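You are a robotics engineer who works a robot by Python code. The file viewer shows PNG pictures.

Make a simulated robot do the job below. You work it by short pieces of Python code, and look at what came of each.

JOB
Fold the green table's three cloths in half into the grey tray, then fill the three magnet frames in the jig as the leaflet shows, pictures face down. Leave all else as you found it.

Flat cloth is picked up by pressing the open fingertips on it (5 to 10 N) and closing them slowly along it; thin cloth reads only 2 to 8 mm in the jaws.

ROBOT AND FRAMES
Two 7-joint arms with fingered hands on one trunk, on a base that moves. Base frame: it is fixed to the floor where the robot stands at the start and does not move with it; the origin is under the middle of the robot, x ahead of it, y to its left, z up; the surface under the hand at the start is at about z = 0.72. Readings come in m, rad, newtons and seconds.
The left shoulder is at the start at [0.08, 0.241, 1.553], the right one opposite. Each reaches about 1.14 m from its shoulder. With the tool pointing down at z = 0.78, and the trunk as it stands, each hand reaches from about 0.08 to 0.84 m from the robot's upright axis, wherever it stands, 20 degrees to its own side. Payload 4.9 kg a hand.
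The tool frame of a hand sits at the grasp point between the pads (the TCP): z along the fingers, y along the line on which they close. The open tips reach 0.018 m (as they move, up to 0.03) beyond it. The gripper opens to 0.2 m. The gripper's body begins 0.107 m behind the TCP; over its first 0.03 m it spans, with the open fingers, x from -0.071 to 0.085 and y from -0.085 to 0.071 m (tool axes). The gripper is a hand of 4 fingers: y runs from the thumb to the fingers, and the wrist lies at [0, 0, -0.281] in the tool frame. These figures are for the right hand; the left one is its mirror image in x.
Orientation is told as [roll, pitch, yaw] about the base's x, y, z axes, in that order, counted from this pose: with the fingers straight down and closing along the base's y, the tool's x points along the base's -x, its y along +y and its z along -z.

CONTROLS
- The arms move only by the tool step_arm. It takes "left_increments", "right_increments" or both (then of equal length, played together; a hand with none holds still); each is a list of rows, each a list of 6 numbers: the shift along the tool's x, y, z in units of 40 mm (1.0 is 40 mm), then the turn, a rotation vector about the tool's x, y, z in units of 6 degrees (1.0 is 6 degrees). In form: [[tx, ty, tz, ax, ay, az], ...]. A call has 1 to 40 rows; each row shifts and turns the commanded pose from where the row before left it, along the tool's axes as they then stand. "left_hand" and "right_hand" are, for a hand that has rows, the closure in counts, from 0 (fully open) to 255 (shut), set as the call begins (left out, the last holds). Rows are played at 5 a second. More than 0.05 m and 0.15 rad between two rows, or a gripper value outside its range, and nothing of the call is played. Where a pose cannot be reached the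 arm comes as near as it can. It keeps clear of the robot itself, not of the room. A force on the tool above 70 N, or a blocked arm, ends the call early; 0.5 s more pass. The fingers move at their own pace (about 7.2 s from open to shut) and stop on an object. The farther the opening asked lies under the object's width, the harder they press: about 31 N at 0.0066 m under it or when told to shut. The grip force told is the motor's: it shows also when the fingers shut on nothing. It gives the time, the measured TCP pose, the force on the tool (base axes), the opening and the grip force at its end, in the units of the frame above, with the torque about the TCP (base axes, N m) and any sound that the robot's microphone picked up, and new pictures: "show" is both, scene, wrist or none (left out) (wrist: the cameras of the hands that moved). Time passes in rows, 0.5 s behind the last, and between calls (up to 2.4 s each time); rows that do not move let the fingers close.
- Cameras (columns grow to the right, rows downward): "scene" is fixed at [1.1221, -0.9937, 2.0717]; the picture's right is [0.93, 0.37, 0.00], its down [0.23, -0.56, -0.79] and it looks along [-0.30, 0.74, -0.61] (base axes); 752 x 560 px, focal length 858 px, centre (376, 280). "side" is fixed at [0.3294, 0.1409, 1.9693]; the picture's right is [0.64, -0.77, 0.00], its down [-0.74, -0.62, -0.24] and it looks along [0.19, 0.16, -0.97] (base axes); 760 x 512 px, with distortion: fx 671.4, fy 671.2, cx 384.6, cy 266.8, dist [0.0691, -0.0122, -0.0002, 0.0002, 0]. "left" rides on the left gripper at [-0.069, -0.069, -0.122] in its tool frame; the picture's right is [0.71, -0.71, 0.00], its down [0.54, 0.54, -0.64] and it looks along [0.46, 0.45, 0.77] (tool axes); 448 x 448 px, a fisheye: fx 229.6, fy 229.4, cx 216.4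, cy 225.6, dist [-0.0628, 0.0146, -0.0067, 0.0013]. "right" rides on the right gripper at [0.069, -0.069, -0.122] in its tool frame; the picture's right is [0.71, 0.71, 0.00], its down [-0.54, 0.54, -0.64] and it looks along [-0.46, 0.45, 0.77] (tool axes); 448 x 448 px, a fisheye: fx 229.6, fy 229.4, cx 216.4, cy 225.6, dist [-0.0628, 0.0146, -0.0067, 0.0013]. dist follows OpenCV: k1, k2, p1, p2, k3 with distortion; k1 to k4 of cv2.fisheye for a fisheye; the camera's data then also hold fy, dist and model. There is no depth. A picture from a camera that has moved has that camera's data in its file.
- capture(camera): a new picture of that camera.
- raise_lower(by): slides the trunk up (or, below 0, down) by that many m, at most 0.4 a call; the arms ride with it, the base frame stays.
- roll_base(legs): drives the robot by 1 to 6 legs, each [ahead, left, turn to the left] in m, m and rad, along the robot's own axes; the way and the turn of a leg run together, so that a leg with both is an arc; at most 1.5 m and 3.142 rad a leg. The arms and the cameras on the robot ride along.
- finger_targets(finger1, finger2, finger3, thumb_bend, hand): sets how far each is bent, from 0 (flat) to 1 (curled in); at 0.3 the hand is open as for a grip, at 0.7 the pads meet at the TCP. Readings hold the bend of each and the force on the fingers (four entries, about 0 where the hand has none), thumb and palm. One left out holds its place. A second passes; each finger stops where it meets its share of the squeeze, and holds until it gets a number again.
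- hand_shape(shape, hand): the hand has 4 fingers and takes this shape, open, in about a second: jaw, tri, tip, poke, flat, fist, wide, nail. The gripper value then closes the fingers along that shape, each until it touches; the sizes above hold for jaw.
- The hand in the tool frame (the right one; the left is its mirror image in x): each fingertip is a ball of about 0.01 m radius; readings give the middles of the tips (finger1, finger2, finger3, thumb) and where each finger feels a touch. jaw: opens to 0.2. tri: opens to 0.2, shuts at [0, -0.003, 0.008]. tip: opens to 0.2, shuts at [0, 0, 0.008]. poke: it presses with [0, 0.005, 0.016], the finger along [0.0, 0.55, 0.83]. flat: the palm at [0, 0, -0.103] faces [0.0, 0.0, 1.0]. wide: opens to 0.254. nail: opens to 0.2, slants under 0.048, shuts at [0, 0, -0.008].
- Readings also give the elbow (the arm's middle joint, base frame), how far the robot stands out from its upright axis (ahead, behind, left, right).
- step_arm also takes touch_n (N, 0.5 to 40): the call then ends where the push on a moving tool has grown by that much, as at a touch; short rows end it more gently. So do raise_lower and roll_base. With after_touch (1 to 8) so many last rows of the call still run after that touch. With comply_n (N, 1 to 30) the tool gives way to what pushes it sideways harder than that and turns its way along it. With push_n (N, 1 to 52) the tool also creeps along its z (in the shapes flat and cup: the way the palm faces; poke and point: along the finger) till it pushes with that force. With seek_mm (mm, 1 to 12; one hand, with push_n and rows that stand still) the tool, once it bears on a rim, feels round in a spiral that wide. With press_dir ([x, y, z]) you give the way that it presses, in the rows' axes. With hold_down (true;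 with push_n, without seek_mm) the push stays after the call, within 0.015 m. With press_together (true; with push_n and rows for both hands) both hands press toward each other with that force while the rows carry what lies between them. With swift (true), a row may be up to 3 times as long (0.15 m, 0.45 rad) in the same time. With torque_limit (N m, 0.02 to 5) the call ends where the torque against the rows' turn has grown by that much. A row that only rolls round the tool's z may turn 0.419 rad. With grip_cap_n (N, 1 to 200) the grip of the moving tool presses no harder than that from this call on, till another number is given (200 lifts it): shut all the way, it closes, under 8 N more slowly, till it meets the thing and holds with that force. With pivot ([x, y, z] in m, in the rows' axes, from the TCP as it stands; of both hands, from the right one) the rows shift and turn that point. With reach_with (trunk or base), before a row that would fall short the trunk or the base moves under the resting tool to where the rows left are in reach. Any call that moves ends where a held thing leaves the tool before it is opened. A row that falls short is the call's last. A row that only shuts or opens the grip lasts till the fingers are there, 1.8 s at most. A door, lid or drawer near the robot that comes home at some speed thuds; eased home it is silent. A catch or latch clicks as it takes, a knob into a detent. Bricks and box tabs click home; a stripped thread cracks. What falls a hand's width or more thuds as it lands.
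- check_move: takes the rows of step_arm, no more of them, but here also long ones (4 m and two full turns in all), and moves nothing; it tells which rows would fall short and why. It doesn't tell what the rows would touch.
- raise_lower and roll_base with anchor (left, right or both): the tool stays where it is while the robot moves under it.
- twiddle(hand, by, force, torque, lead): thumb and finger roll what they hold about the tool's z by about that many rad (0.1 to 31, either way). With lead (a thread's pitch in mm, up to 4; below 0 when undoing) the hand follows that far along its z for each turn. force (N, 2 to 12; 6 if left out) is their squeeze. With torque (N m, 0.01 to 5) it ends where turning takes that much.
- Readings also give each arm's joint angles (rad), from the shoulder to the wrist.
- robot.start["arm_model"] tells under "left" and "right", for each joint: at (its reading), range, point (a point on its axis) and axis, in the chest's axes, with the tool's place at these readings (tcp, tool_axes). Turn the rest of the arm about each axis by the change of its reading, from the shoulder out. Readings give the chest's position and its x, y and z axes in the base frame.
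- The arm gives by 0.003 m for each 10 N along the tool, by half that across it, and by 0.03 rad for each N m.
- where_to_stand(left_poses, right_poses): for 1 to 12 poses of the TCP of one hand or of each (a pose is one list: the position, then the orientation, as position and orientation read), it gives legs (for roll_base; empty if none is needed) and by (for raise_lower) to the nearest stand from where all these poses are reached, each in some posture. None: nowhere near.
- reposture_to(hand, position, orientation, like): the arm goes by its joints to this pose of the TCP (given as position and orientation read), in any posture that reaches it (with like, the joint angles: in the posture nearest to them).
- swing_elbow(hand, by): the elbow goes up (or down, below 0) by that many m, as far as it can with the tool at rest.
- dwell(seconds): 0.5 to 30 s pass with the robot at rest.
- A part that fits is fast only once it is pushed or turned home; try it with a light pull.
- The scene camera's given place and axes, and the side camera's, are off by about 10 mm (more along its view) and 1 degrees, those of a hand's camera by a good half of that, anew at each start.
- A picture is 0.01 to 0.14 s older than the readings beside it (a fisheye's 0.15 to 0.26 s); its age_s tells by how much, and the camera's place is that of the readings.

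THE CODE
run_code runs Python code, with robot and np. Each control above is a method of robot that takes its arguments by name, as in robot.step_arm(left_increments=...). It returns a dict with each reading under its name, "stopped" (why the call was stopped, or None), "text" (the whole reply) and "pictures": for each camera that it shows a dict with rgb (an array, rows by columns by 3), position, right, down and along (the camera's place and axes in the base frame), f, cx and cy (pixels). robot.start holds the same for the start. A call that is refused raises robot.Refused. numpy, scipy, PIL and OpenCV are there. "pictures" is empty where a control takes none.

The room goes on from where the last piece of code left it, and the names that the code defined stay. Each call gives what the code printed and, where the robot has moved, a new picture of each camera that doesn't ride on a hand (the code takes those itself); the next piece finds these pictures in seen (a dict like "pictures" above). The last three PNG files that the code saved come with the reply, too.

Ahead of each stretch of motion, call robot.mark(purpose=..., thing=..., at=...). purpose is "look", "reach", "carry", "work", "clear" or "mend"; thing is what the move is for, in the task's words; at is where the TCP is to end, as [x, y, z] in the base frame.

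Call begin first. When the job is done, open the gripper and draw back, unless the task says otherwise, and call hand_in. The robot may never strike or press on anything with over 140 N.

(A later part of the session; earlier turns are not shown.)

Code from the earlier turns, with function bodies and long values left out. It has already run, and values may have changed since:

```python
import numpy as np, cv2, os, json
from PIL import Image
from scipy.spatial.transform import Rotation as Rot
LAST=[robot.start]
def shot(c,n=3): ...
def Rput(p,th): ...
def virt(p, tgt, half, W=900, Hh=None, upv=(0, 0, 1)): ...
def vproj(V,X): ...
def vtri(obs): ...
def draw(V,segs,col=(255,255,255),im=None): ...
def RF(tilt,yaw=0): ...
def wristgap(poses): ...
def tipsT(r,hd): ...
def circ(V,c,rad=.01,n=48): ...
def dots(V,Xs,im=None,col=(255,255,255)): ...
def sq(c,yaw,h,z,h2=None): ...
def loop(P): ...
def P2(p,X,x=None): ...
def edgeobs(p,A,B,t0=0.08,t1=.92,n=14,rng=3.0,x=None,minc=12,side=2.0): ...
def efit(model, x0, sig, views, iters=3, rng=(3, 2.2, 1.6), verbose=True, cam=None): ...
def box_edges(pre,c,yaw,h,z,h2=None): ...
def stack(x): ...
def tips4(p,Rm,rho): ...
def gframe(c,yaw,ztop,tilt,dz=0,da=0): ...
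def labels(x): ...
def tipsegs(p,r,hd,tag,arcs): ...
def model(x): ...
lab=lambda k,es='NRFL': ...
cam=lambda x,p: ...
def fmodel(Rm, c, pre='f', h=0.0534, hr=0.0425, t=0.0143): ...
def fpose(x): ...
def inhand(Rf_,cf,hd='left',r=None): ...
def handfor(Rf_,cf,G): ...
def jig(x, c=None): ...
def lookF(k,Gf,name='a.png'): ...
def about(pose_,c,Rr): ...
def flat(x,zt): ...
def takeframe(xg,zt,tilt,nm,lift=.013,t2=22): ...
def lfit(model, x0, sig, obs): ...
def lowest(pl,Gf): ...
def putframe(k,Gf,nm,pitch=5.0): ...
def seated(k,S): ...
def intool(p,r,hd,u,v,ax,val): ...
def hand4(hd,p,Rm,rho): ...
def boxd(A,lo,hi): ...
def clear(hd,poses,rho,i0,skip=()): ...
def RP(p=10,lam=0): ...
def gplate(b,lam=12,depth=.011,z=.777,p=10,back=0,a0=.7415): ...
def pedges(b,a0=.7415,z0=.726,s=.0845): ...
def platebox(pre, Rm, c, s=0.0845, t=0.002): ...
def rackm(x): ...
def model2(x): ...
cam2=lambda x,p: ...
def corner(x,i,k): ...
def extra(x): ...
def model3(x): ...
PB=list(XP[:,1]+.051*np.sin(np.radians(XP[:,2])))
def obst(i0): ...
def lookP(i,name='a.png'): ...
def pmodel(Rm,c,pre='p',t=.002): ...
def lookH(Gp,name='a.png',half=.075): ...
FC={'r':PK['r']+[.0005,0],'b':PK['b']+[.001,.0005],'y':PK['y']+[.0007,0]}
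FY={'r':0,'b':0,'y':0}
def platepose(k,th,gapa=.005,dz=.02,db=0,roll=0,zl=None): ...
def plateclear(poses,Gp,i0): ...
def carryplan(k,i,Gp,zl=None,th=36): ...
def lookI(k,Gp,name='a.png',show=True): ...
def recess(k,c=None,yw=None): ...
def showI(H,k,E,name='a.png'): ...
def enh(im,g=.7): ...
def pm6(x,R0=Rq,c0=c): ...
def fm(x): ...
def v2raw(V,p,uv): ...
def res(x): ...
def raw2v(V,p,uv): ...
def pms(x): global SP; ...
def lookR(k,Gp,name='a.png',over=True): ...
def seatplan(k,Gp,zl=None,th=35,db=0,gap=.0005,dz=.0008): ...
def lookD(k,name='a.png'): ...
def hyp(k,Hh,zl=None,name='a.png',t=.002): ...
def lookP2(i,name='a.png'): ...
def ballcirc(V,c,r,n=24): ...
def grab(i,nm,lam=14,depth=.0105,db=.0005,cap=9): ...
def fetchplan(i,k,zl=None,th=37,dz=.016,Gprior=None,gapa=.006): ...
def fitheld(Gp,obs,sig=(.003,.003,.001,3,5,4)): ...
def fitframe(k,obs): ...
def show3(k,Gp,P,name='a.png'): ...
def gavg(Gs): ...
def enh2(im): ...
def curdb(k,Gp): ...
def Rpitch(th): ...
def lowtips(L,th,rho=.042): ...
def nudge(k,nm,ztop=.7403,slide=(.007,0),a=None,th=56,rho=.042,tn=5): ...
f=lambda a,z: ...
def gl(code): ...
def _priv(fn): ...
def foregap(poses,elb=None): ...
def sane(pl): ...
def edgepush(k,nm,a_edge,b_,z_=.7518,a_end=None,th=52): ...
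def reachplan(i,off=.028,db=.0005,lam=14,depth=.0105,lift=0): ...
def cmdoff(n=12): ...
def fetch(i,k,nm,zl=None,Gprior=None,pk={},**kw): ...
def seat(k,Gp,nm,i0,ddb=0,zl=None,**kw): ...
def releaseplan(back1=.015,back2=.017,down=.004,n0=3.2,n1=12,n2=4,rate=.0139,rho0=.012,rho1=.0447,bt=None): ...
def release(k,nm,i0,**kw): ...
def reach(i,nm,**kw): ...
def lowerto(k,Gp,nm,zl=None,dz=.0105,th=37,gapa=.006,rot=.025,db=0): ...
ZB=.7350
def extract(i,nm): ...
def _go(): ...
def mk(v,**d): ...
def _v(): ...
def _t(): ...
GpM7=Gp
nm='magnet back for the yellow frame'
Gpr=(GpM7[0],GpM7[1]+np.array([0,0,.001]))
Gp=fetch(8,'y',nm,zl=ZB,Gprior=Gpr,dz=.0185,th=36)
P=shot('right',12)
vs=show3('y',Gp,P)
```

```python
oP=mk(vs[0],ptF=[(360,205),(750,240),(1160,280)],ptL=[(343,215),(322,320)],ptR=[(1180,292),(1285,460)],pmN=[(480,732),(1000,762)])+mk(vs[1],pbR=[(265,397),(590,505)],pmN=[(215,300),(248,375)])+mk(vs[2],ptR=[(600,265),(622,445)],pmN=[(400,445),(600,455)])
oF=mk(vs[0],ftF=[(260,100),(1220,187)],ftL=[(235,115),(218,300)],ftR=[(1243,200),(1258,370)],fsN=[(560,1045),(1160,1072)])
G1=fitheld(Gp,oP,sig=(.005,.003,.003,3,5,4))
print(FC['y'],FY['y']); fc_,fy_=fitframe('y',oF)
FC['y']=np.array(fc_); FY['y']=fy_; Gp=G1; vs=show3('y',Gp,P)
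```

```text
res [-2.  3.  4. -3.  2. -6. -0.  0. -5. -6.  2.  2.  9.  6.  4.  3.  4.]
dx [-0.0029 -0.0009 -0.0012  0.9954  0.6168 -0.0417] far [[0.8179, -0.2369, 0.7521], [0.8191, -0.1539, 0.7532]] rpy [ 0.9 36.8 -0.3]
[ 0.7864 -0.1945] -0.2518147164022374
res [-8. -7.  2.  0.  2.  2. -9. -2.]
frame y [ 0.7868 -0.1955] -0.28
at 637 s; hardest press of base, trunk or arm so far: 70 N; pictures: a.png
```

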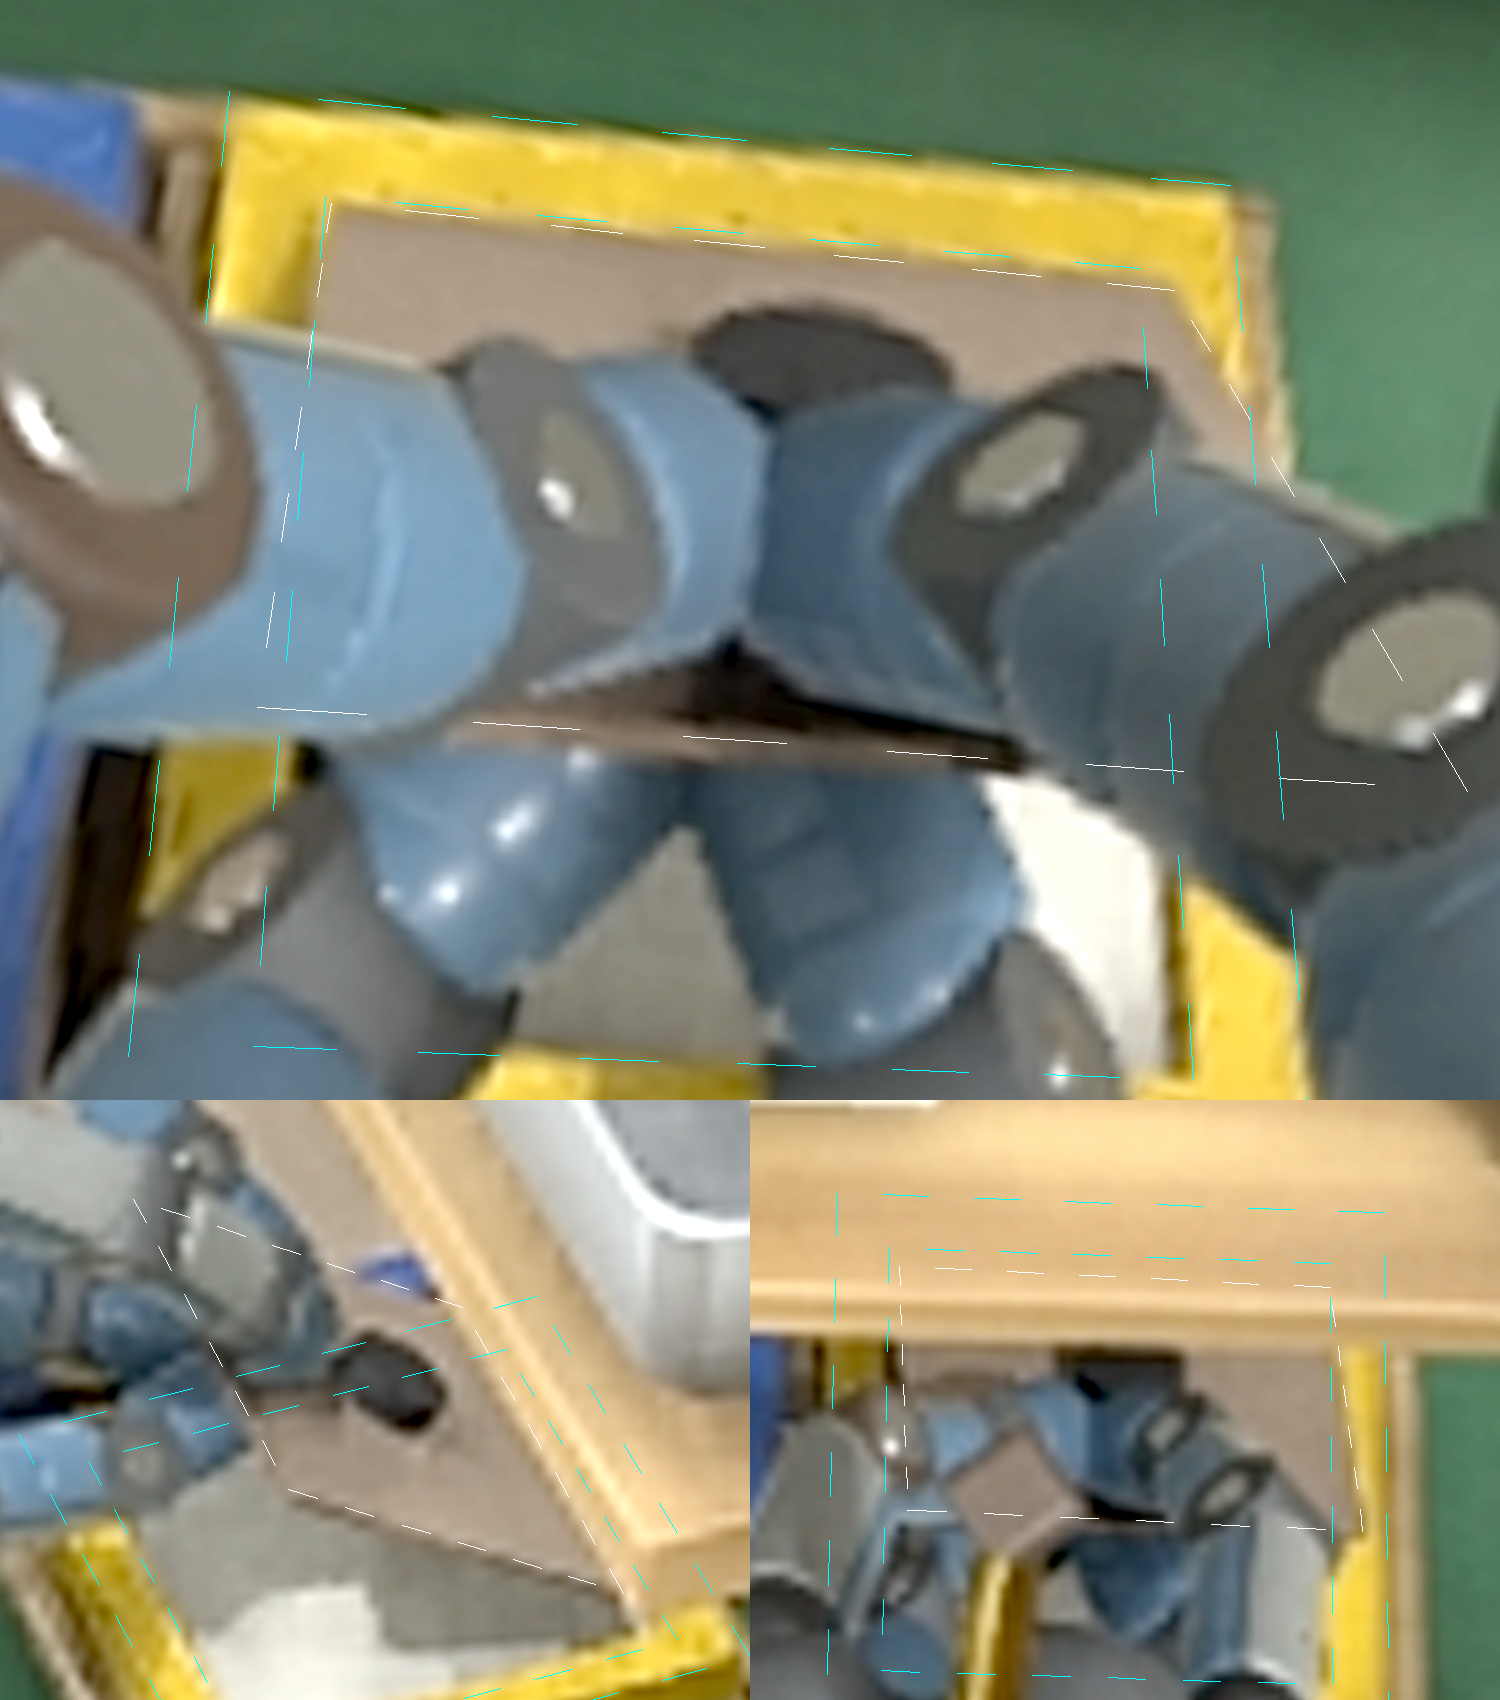

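```python
r=lowerto('y',Gp,nm,dz=.0115,th=35,zl=ZB,db=.001); P,V=lookR('y',Gp)
```

```text
[ 0.0038  0.0007 -0.0082] [-0.7705 -1.7571  0.5741]
5 0.0014 {'jig': 0.0291, 'frames': 0.0189} 0.123
t 638.2 stopped: None
  right p [ 0.7619 -0.1845  0.7906] z [ 0.835 -0.197 -0.514] y [-0.496 -0.676 -0.546] F [-0.9  1.2  0.9] w 0.0056 g 8.9 elb [ 0.48 -0.45  1.2 ] q [ 0.2   1.44 -2.27  1.65  0.33 -1.41 -1.76]
  >> right joints allow a turn about the tool's z of: [6.109, -1.396]
  >> hardest press of base, trunk or arm so far: 70 N
  >> stops so far: 1
at 638 s; hardest press of base, trunk or arm so far: 70 N; pictures: scene, side, a.png
```

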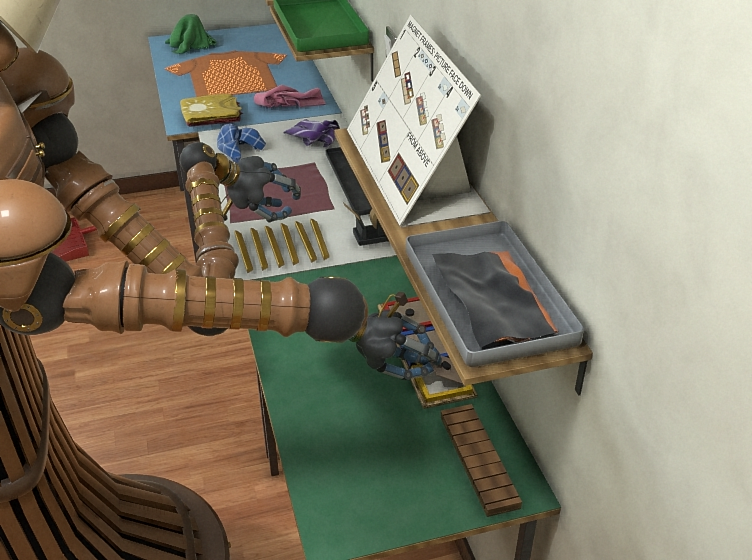

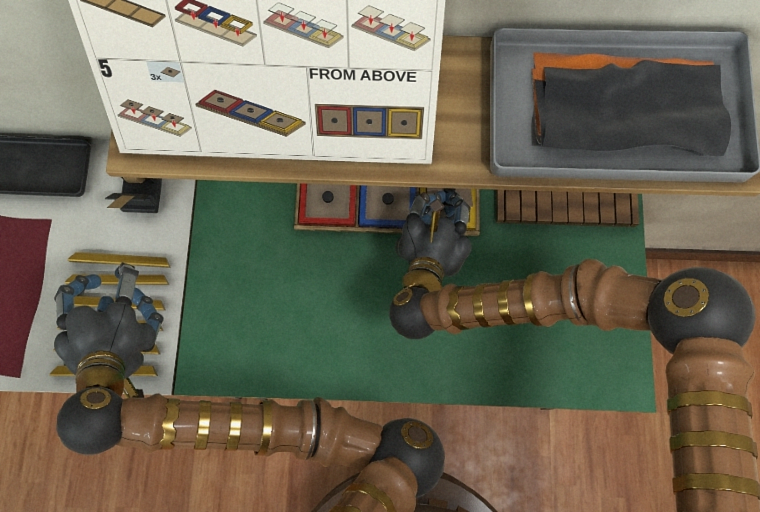

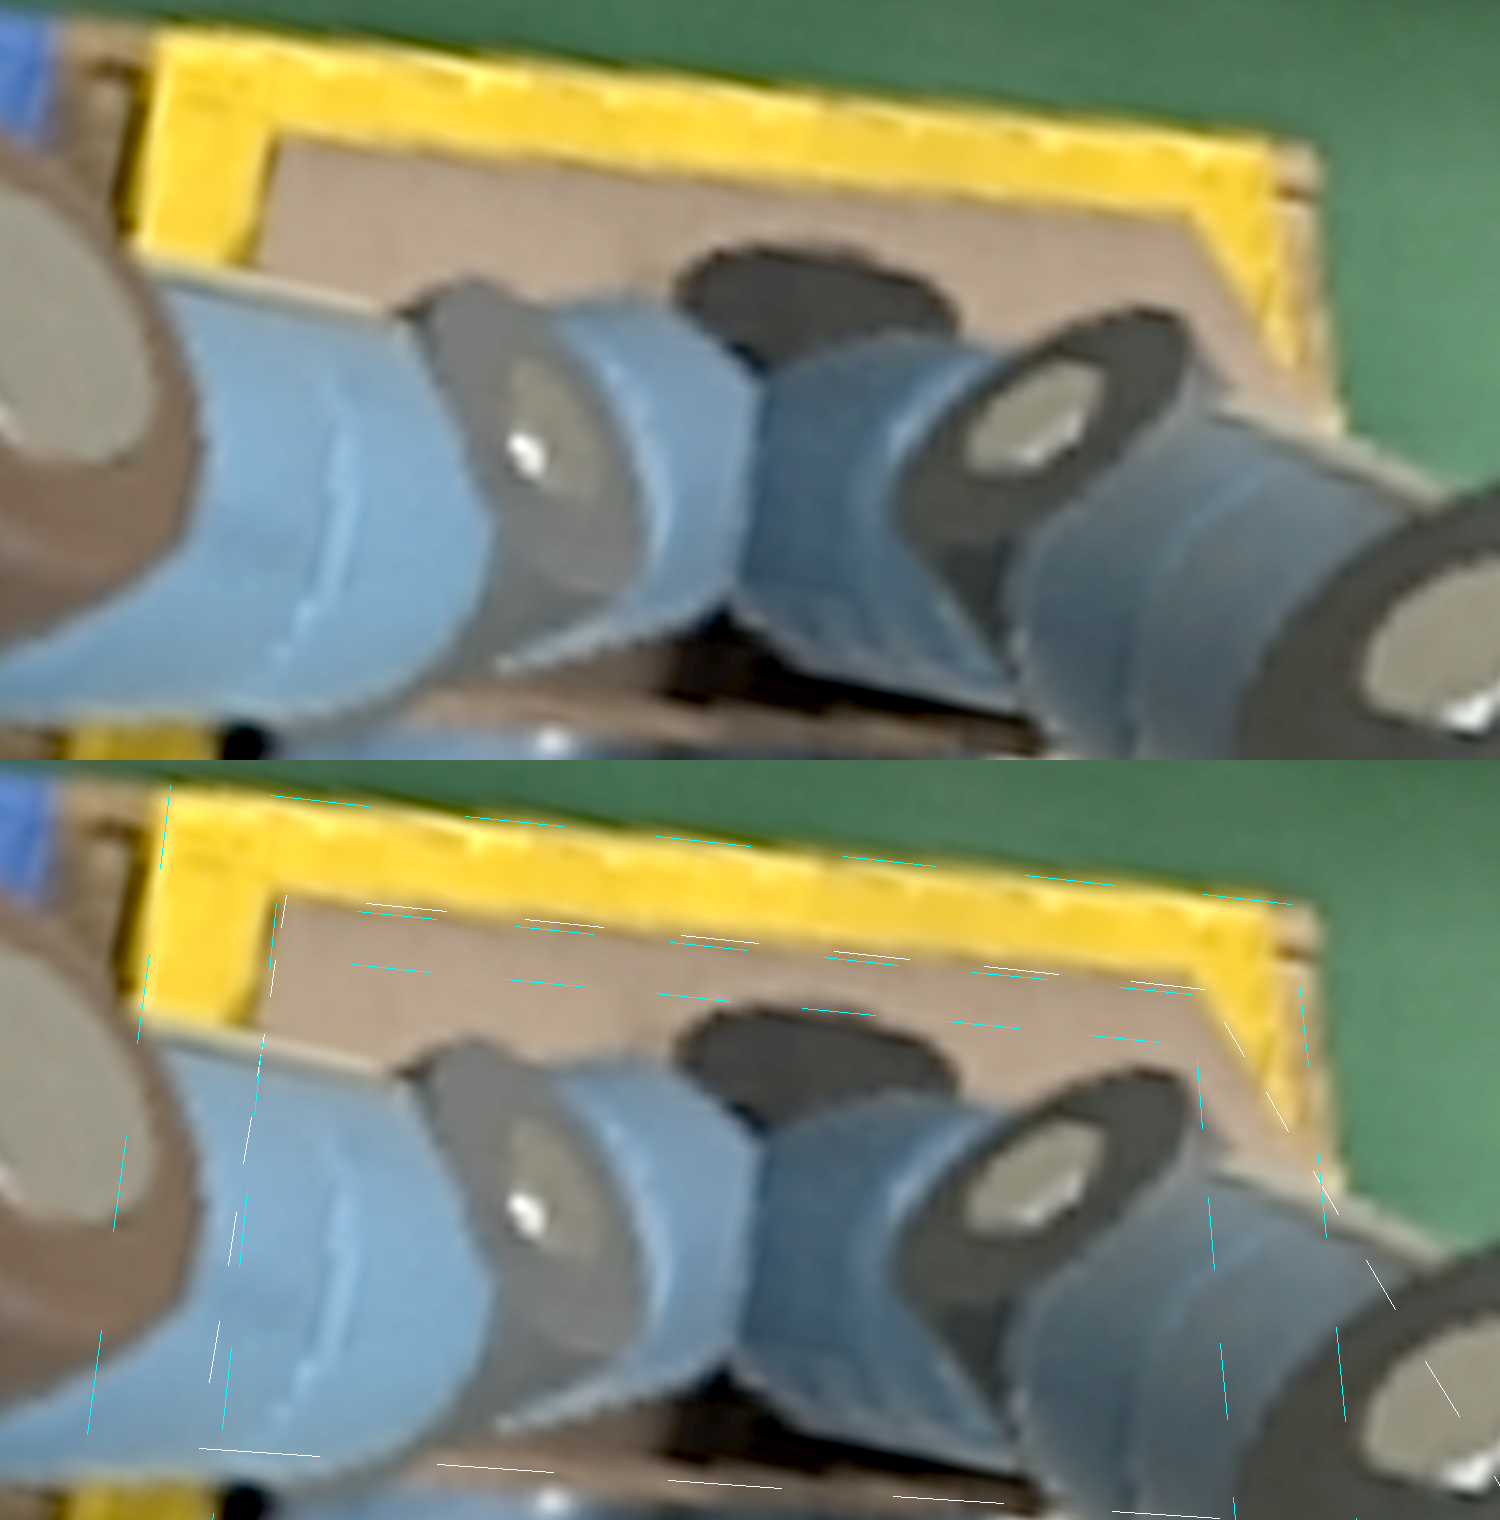

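```python
def _v():
    V2=virt(P,np.r_[FC['y']+[.03,0],.742],.066,1800,700,upv=(1,0,0)); im=enh(V2['rgb']); Image.fromarray(np.vstack([im,V2['rgb']])).save('a.png'); return V2
V2=_v()
```

```text
at 638 s; hardest press of base, trunk or arm so far: 70 N; pictures: a.png
```

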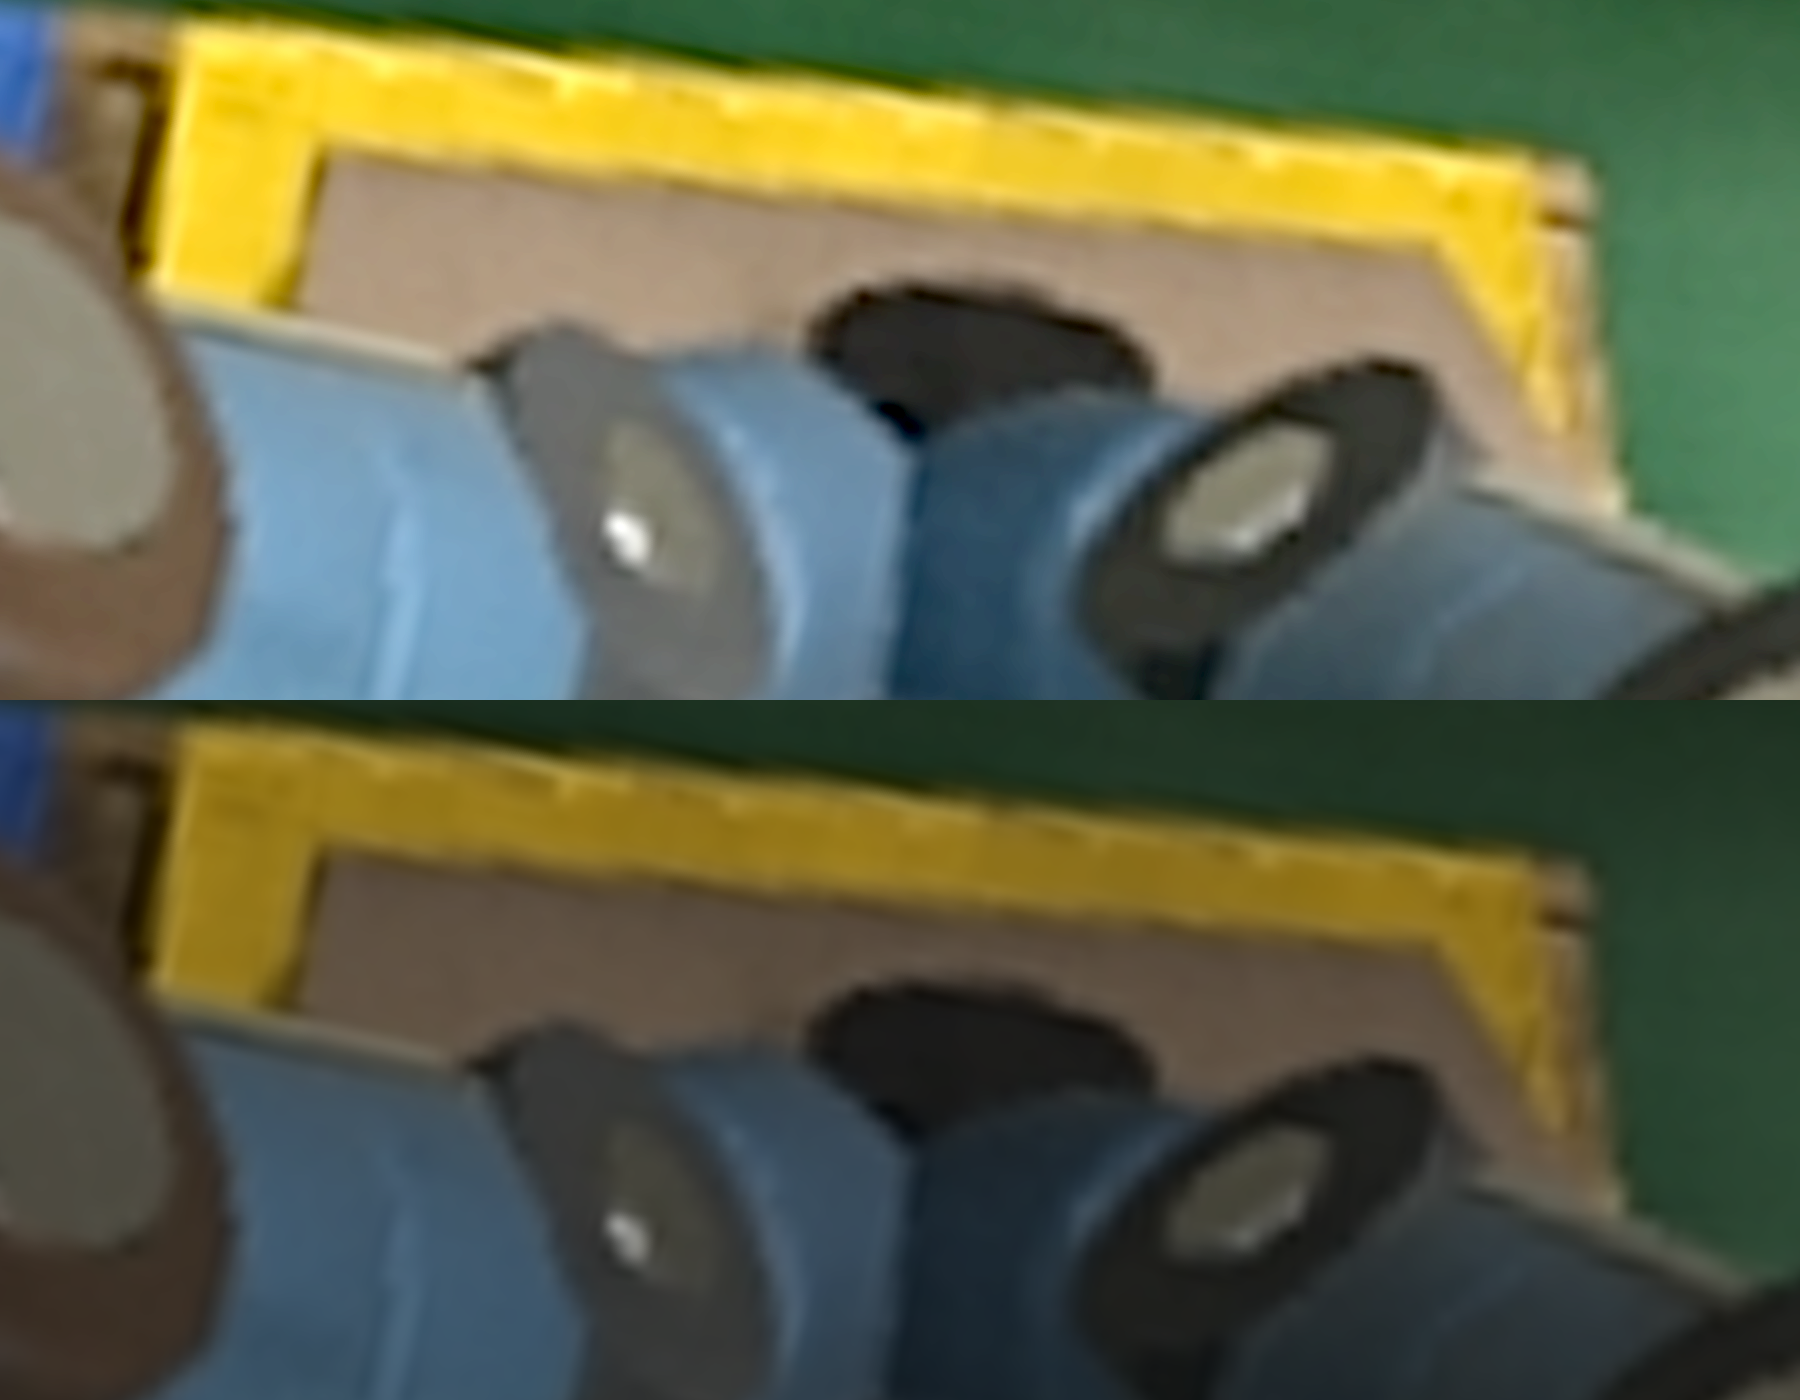

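```python
oF=mk(V2,ftL=[(180,35),(150,275)],ftF=[(220,20),(1500,150)],ftR=[(1535,170),(1562,380)],fsL=[(310,160),(283,290)])
fc_,fy_=fitframe('y',oF)
oP2=mk(V2,ptF=[(345,148),(900,198),(1420,245)],ptL=[(328,160),(297,300)],ptR=[(1442,255),(1560,470)])
G2=fitheld(Gp,oP2,sig=(.001,.001,.001,1,1.5,1))
FC['y']=np.array(fc_); FY['y']=fy_
print(curdb('y',Gp),curdb('y',G2))
```

```text
res [-6. -8. -0.  0. -8. -5. -5.  8.]
frame y [ 0.7869 -0.1943] -0.04
res [-1.  1.  3. -4.  1. -1. -3.]
dx [ 0.0017  0.0011 -0.0012 -0.6697 -0.8921 -0.2866] far [[0.8254, -0.236, 0.7457], [0.8259, -0.153, 0.7445]] rpy [-1.  34.4 -0.9]
-0.0008432584454343999 -0.00013110801190580553
at 638 s; hardest press of base, trunk or arm so far: 70 N; pictures: none, as the robot has not moved
```

```python
Gm=(Rot.from_matrix([Gp[0],G2[0],G2[0]]).mean().as_matrix(),(Gp[1]+2*G2[1])/3); Gp=Gm
print(curdb('y',Gp))
r=seat('y',Gp,nm,9,zl=ZB,th=33,gap=.0016,ddb=.0006); P,V=lookR('y',Gp)
```

```text
-0.0003693373512886651
db 0.0002 8 {'table': 0.0274, 'jig': 0.0174, 'frames': 0.0072} 0.0007
t 640.1 stopped: None
  right p [ 0.7625 -0.1843  0.7793] z [ 0.852 -0.181 -0.491] y [-0.47  -0.675 -0.569] F [-2.2  2.4  0.3] w 0.0056 g 8.9 elb [ 0.48 -0.46  1.18] q [ 0.22  1.38 -2.24  1.63  0.23 -1.42 -1.78]
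  >> right joints allow a turn about the tool's z of: [6.109, -1.571]
  >> hardest press of base, trunk or arm so far: 70 N
  >> stops so far: 1
   right ff [10.5, 9.7, 9.6, 0.1, 13.1, 0.0] tips [[0.0121, 0.0, 0.0081], [0.0004, 0.0116, 0.007], [-0.0136, 0.0013, 0.0065], [-0.0002, -0.0111, 0.0079]]
at 640 s; hardest press of base, trunk or arm so far: 70 N; pictures: scene, side, a.png
```

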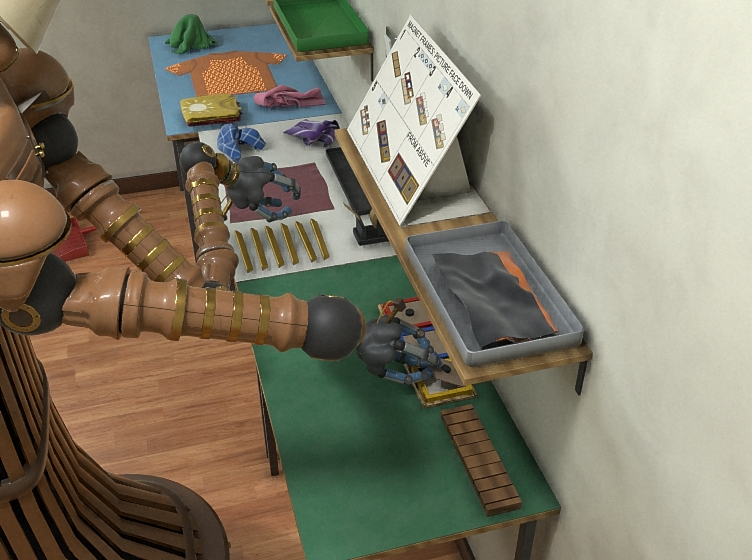

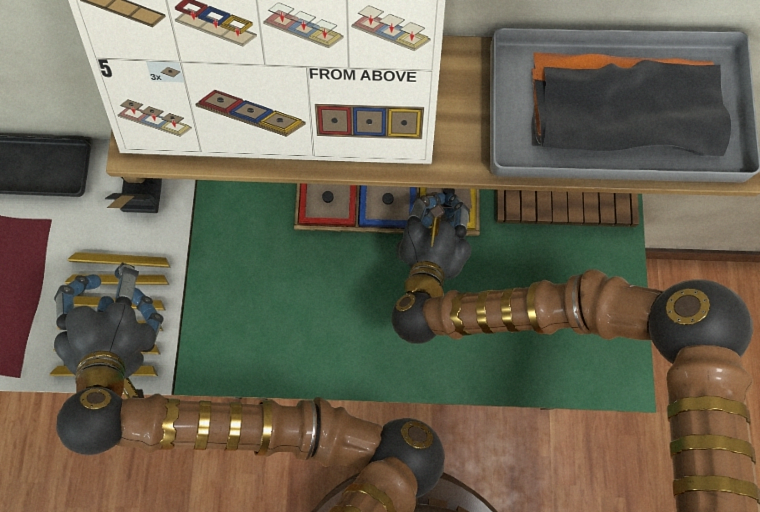

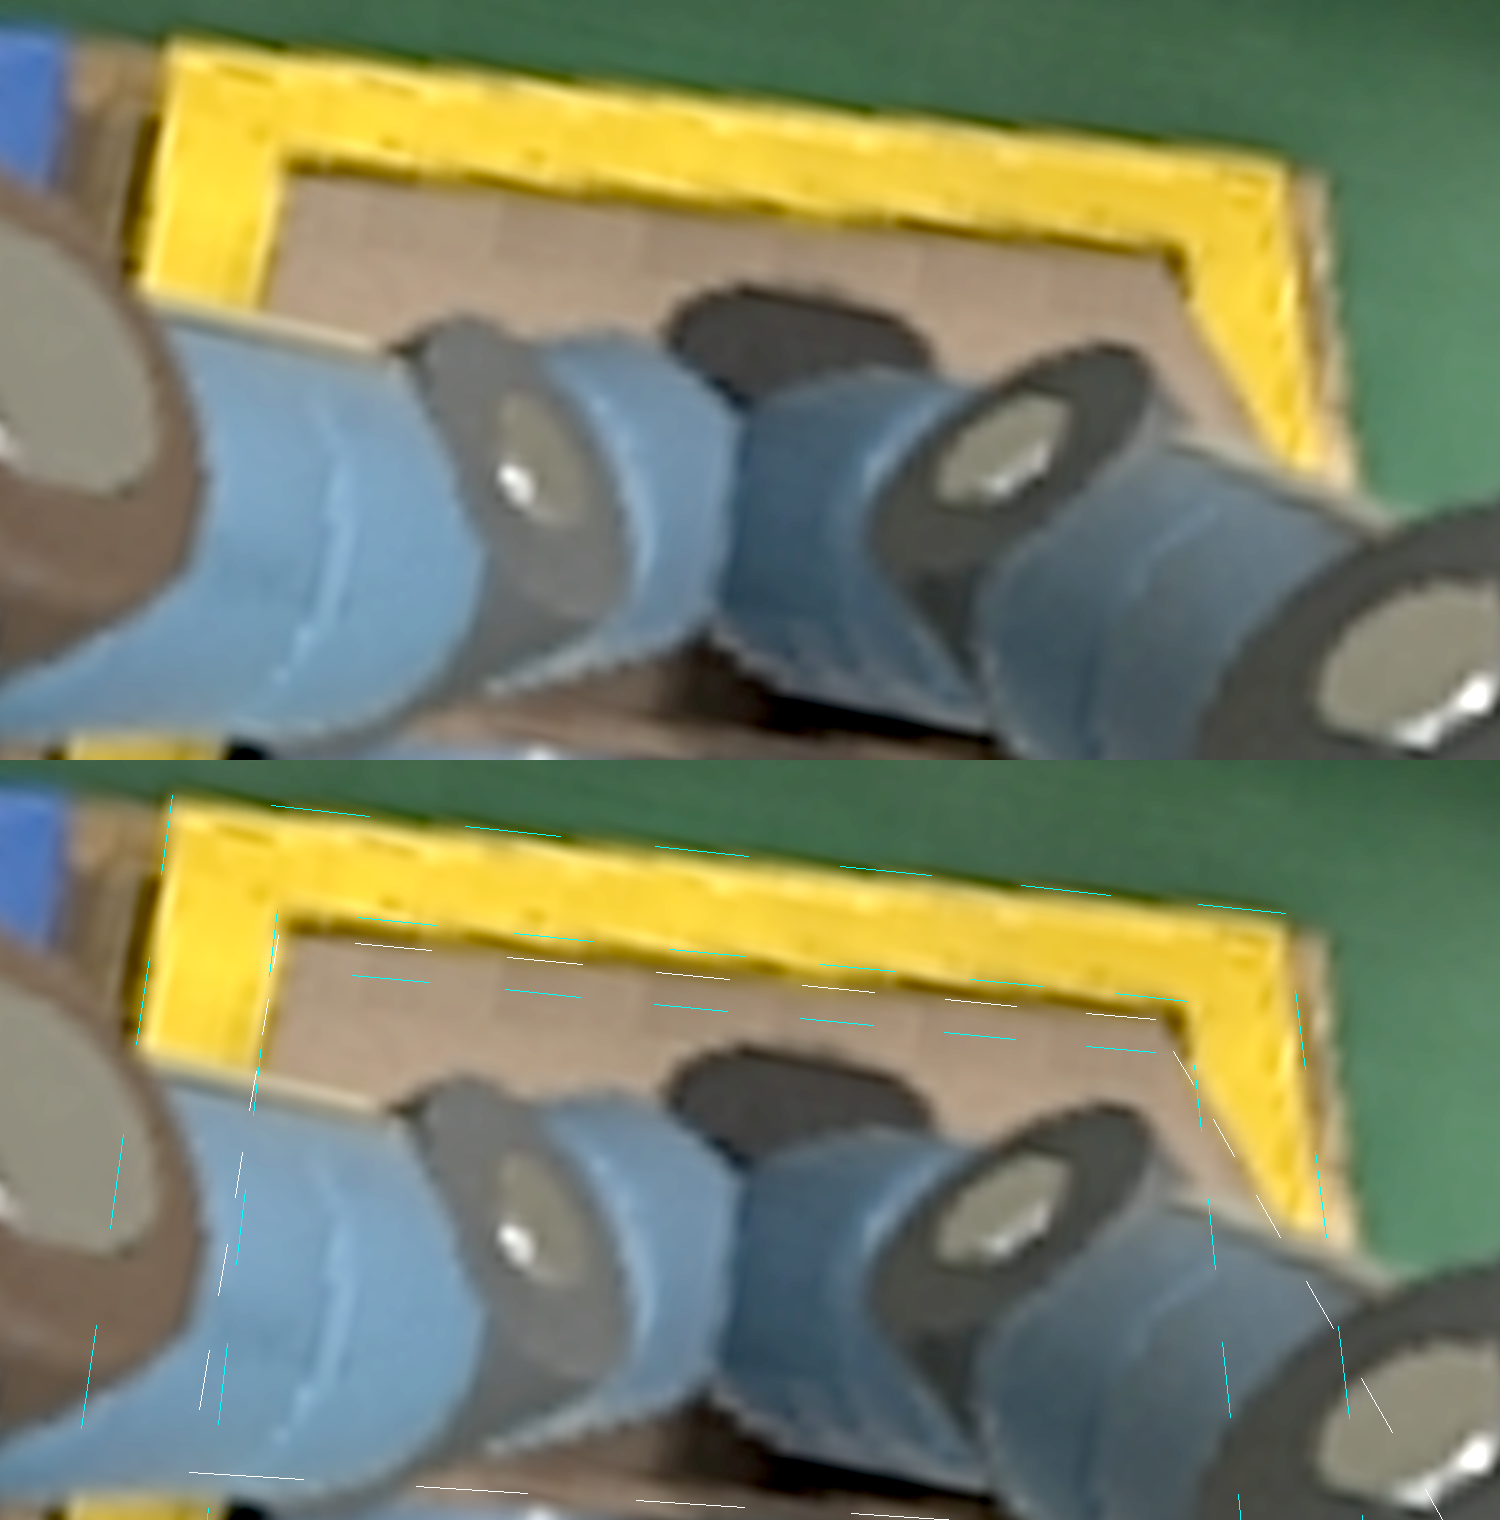

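```python
r=release('y',nm,9,back1=.017,back2=.018,down=.0035); H={c:shot(c,12) for c in('right','scene','side')}; vs=hyp('y',H,zl=ZB,t=.003)
```

```text
{'table': 0.025, 'jig': 0.015, 'frames': 0.0048} 0.002 [[0.7635, -0.1843, 0.7798], [0.7645, -0.1844, 0.7804], [0.7655, -0.1844, 0.7809], [0.7649, -0.1852, 0.7826], [0.7639, -0.1861, 0.7844]]
t 643.8 stopped: None
  right p [ 0.7394 -0.1931  0.7956] z [ 0.87  -0.006 -0.493] y [-0.352 -0.707 -0.613] F [ 0.   1.4 -1.6] w 0.0684 g 0.0 elb [ 0.46 -0.52  1.18] q [ 0.38  1.4  -2.26  1.8   0.06 -1.32 -1.8 ]
  >> right joints allow a turn about the tool's z of: [6.283, -1.571]
  >> hardest press of base, trunk or arm so far: 70 N
  >> stops so far: 1
   right ff [0.1, 0.0, 0.0, 0.0, 0.0, 0.0] tips [[0.0441, 0.0005, 0.0082], [-0.0002, 0.0457, 0.0087], [-0.0436, 0.0007, 0.0078], [0.0004, -0.0441, 0.008]]
at 644 s; hardest press of base, trunk or arm so far: 70 N; pictures: scene, side, a.png
```

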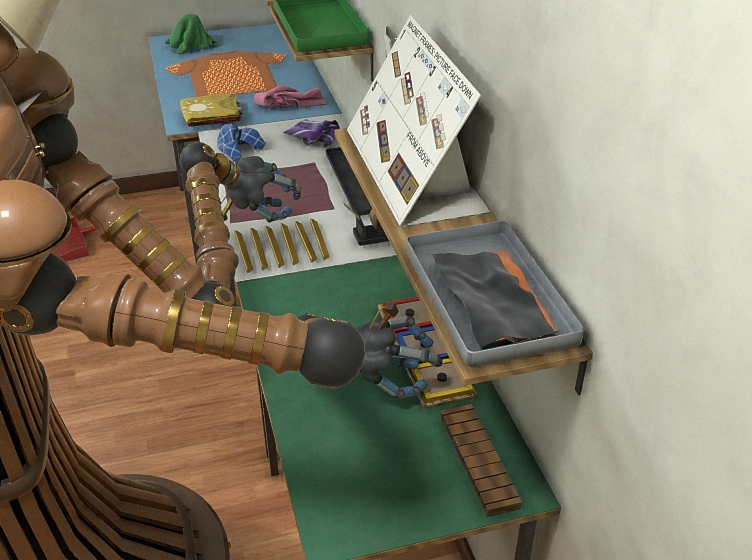

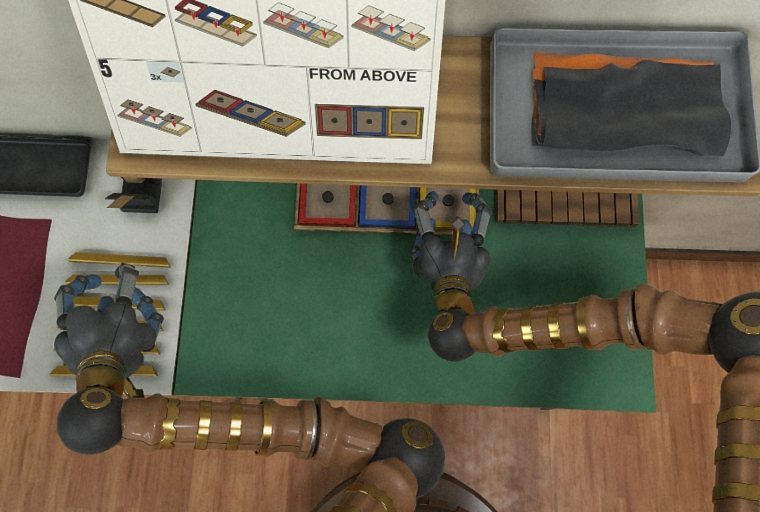

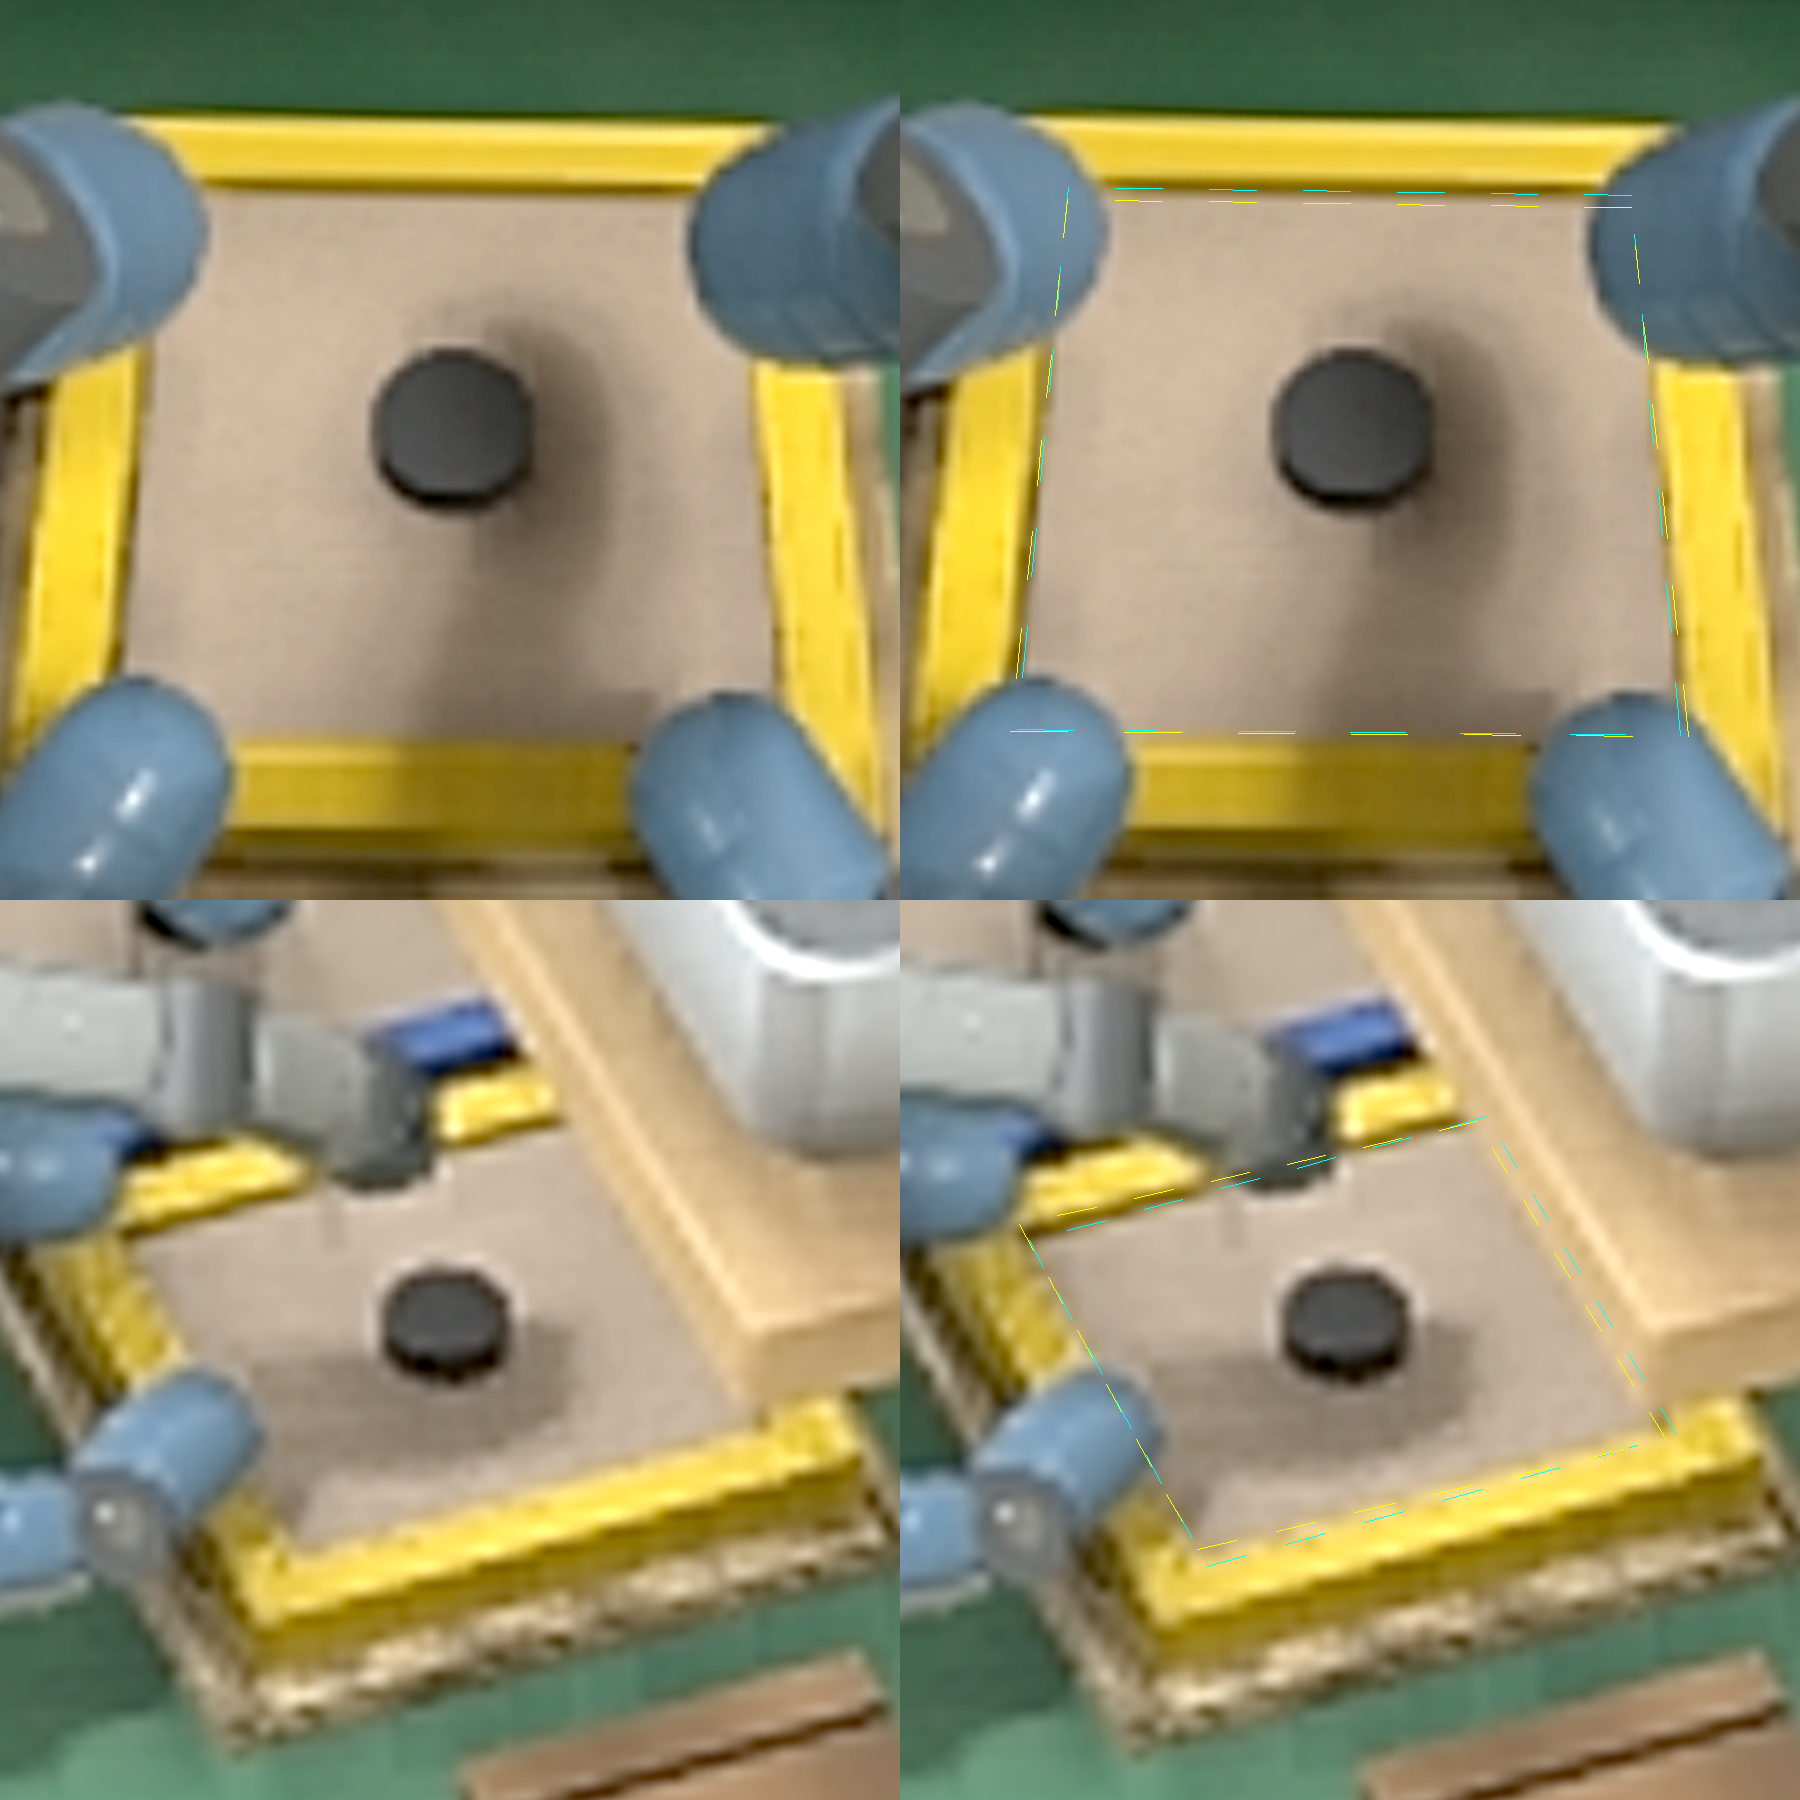

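```python
def _v():
    a=shot('side',16)['rgb']; b=shot('scene',16)['rgb']
    A=Image.fromarray(np.clip(a[0:165,70:450],0,255).astype(np.uint8)).resize((1900,825),Image.LANCZOS)
    B=Image.fromarray(np.clip(b[10:230,335:490],0,255).astype(np.uint8)).resize((775,1100),Image.LANCZOS)
    A.save('a.png'); B.save('b.png')
_v()
print(LAST[0]['text'])
```

```text
time_s: 643.8
left_position: [0.2211, 0.6131, 0.9197]
left_orientation: [0.7, 0.571, -1.134]
left_wrist_force: [2.8, 1.1, 1.2]
left_ft_torque: [-0.44, 0.53, 0.5]
left_width: 0.0396
left_grip_force: 0.1
left_shape: jaw
left_bend: [0.62, 0.62, 0.62, 0.62]
left_finger forces: [0.0, 0.1, 0.1, 0.0, 0.0, 0.1]
left_fingertips: [[-0.0297, -0.0002, 0.0085], [0.0004, 0.0304, 0.0077], [0.03, -0.0001, 0.0077], [-0.0005, -0.0304, 0.0077]]
left_joint angles: [-0.806, 0.855, 1.848, 2.395, -0.079, -1.536, -1.861]
left_elbow: [0.316, 0.093, 0.986]
right_position: [0.703, 0.2997, 0.7956]
right_orientation: [-0.894, 0.665, 2.683]
right_wrist_force: [-0.8, 1.1, -1.6]
right_ft_torque: [-0.09, -0.5, -0.12]
right_width: 0.0684
right_grip_force: 0.0
right_shape: jaw
right_bend: [0.56, 0.56, 0.56, 0.57]
right_finger forces: [0.1, 0.0, 0.0, 0.0, 0.0, 0.0]
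right_fingertips: [[0.0441, 0.0005, 0.0082], [-0.0002, 0.0457, 0.0087], [-0.0436, 0.0007, 0.0078], [0.0004, -0.0441, 0.008]]
right_joint angles: [0.377, 1.395, -2.257, 1.801, 0.061, -1.318, -1.803]
right_elbow: [0.687, -0.13, 1.184]
right joints allow a turn about the tool's z of: [6.283, -1.571]
trunk travel left (down, up): [-0.305, 0.535]
robot x, y, heading: [0.0656, -0.1372, 0.653]
stands out: [0.81, 0.3, 0.56, 0.46]
chest position: [0.0708, -0.1325, 1.2881]
chest axes: [[0.7952, 0.6064, -0.0044], [-0.6064, 0.7952, 0.0002], [0.0036, 0.0025, 1.0]]
hardest press of base, trunk or arm so far: 70 N
stops so far: 1
at 644 s; hardest press of base, trunk or arm so far: 70 N; pictures: a.png, b.png
```

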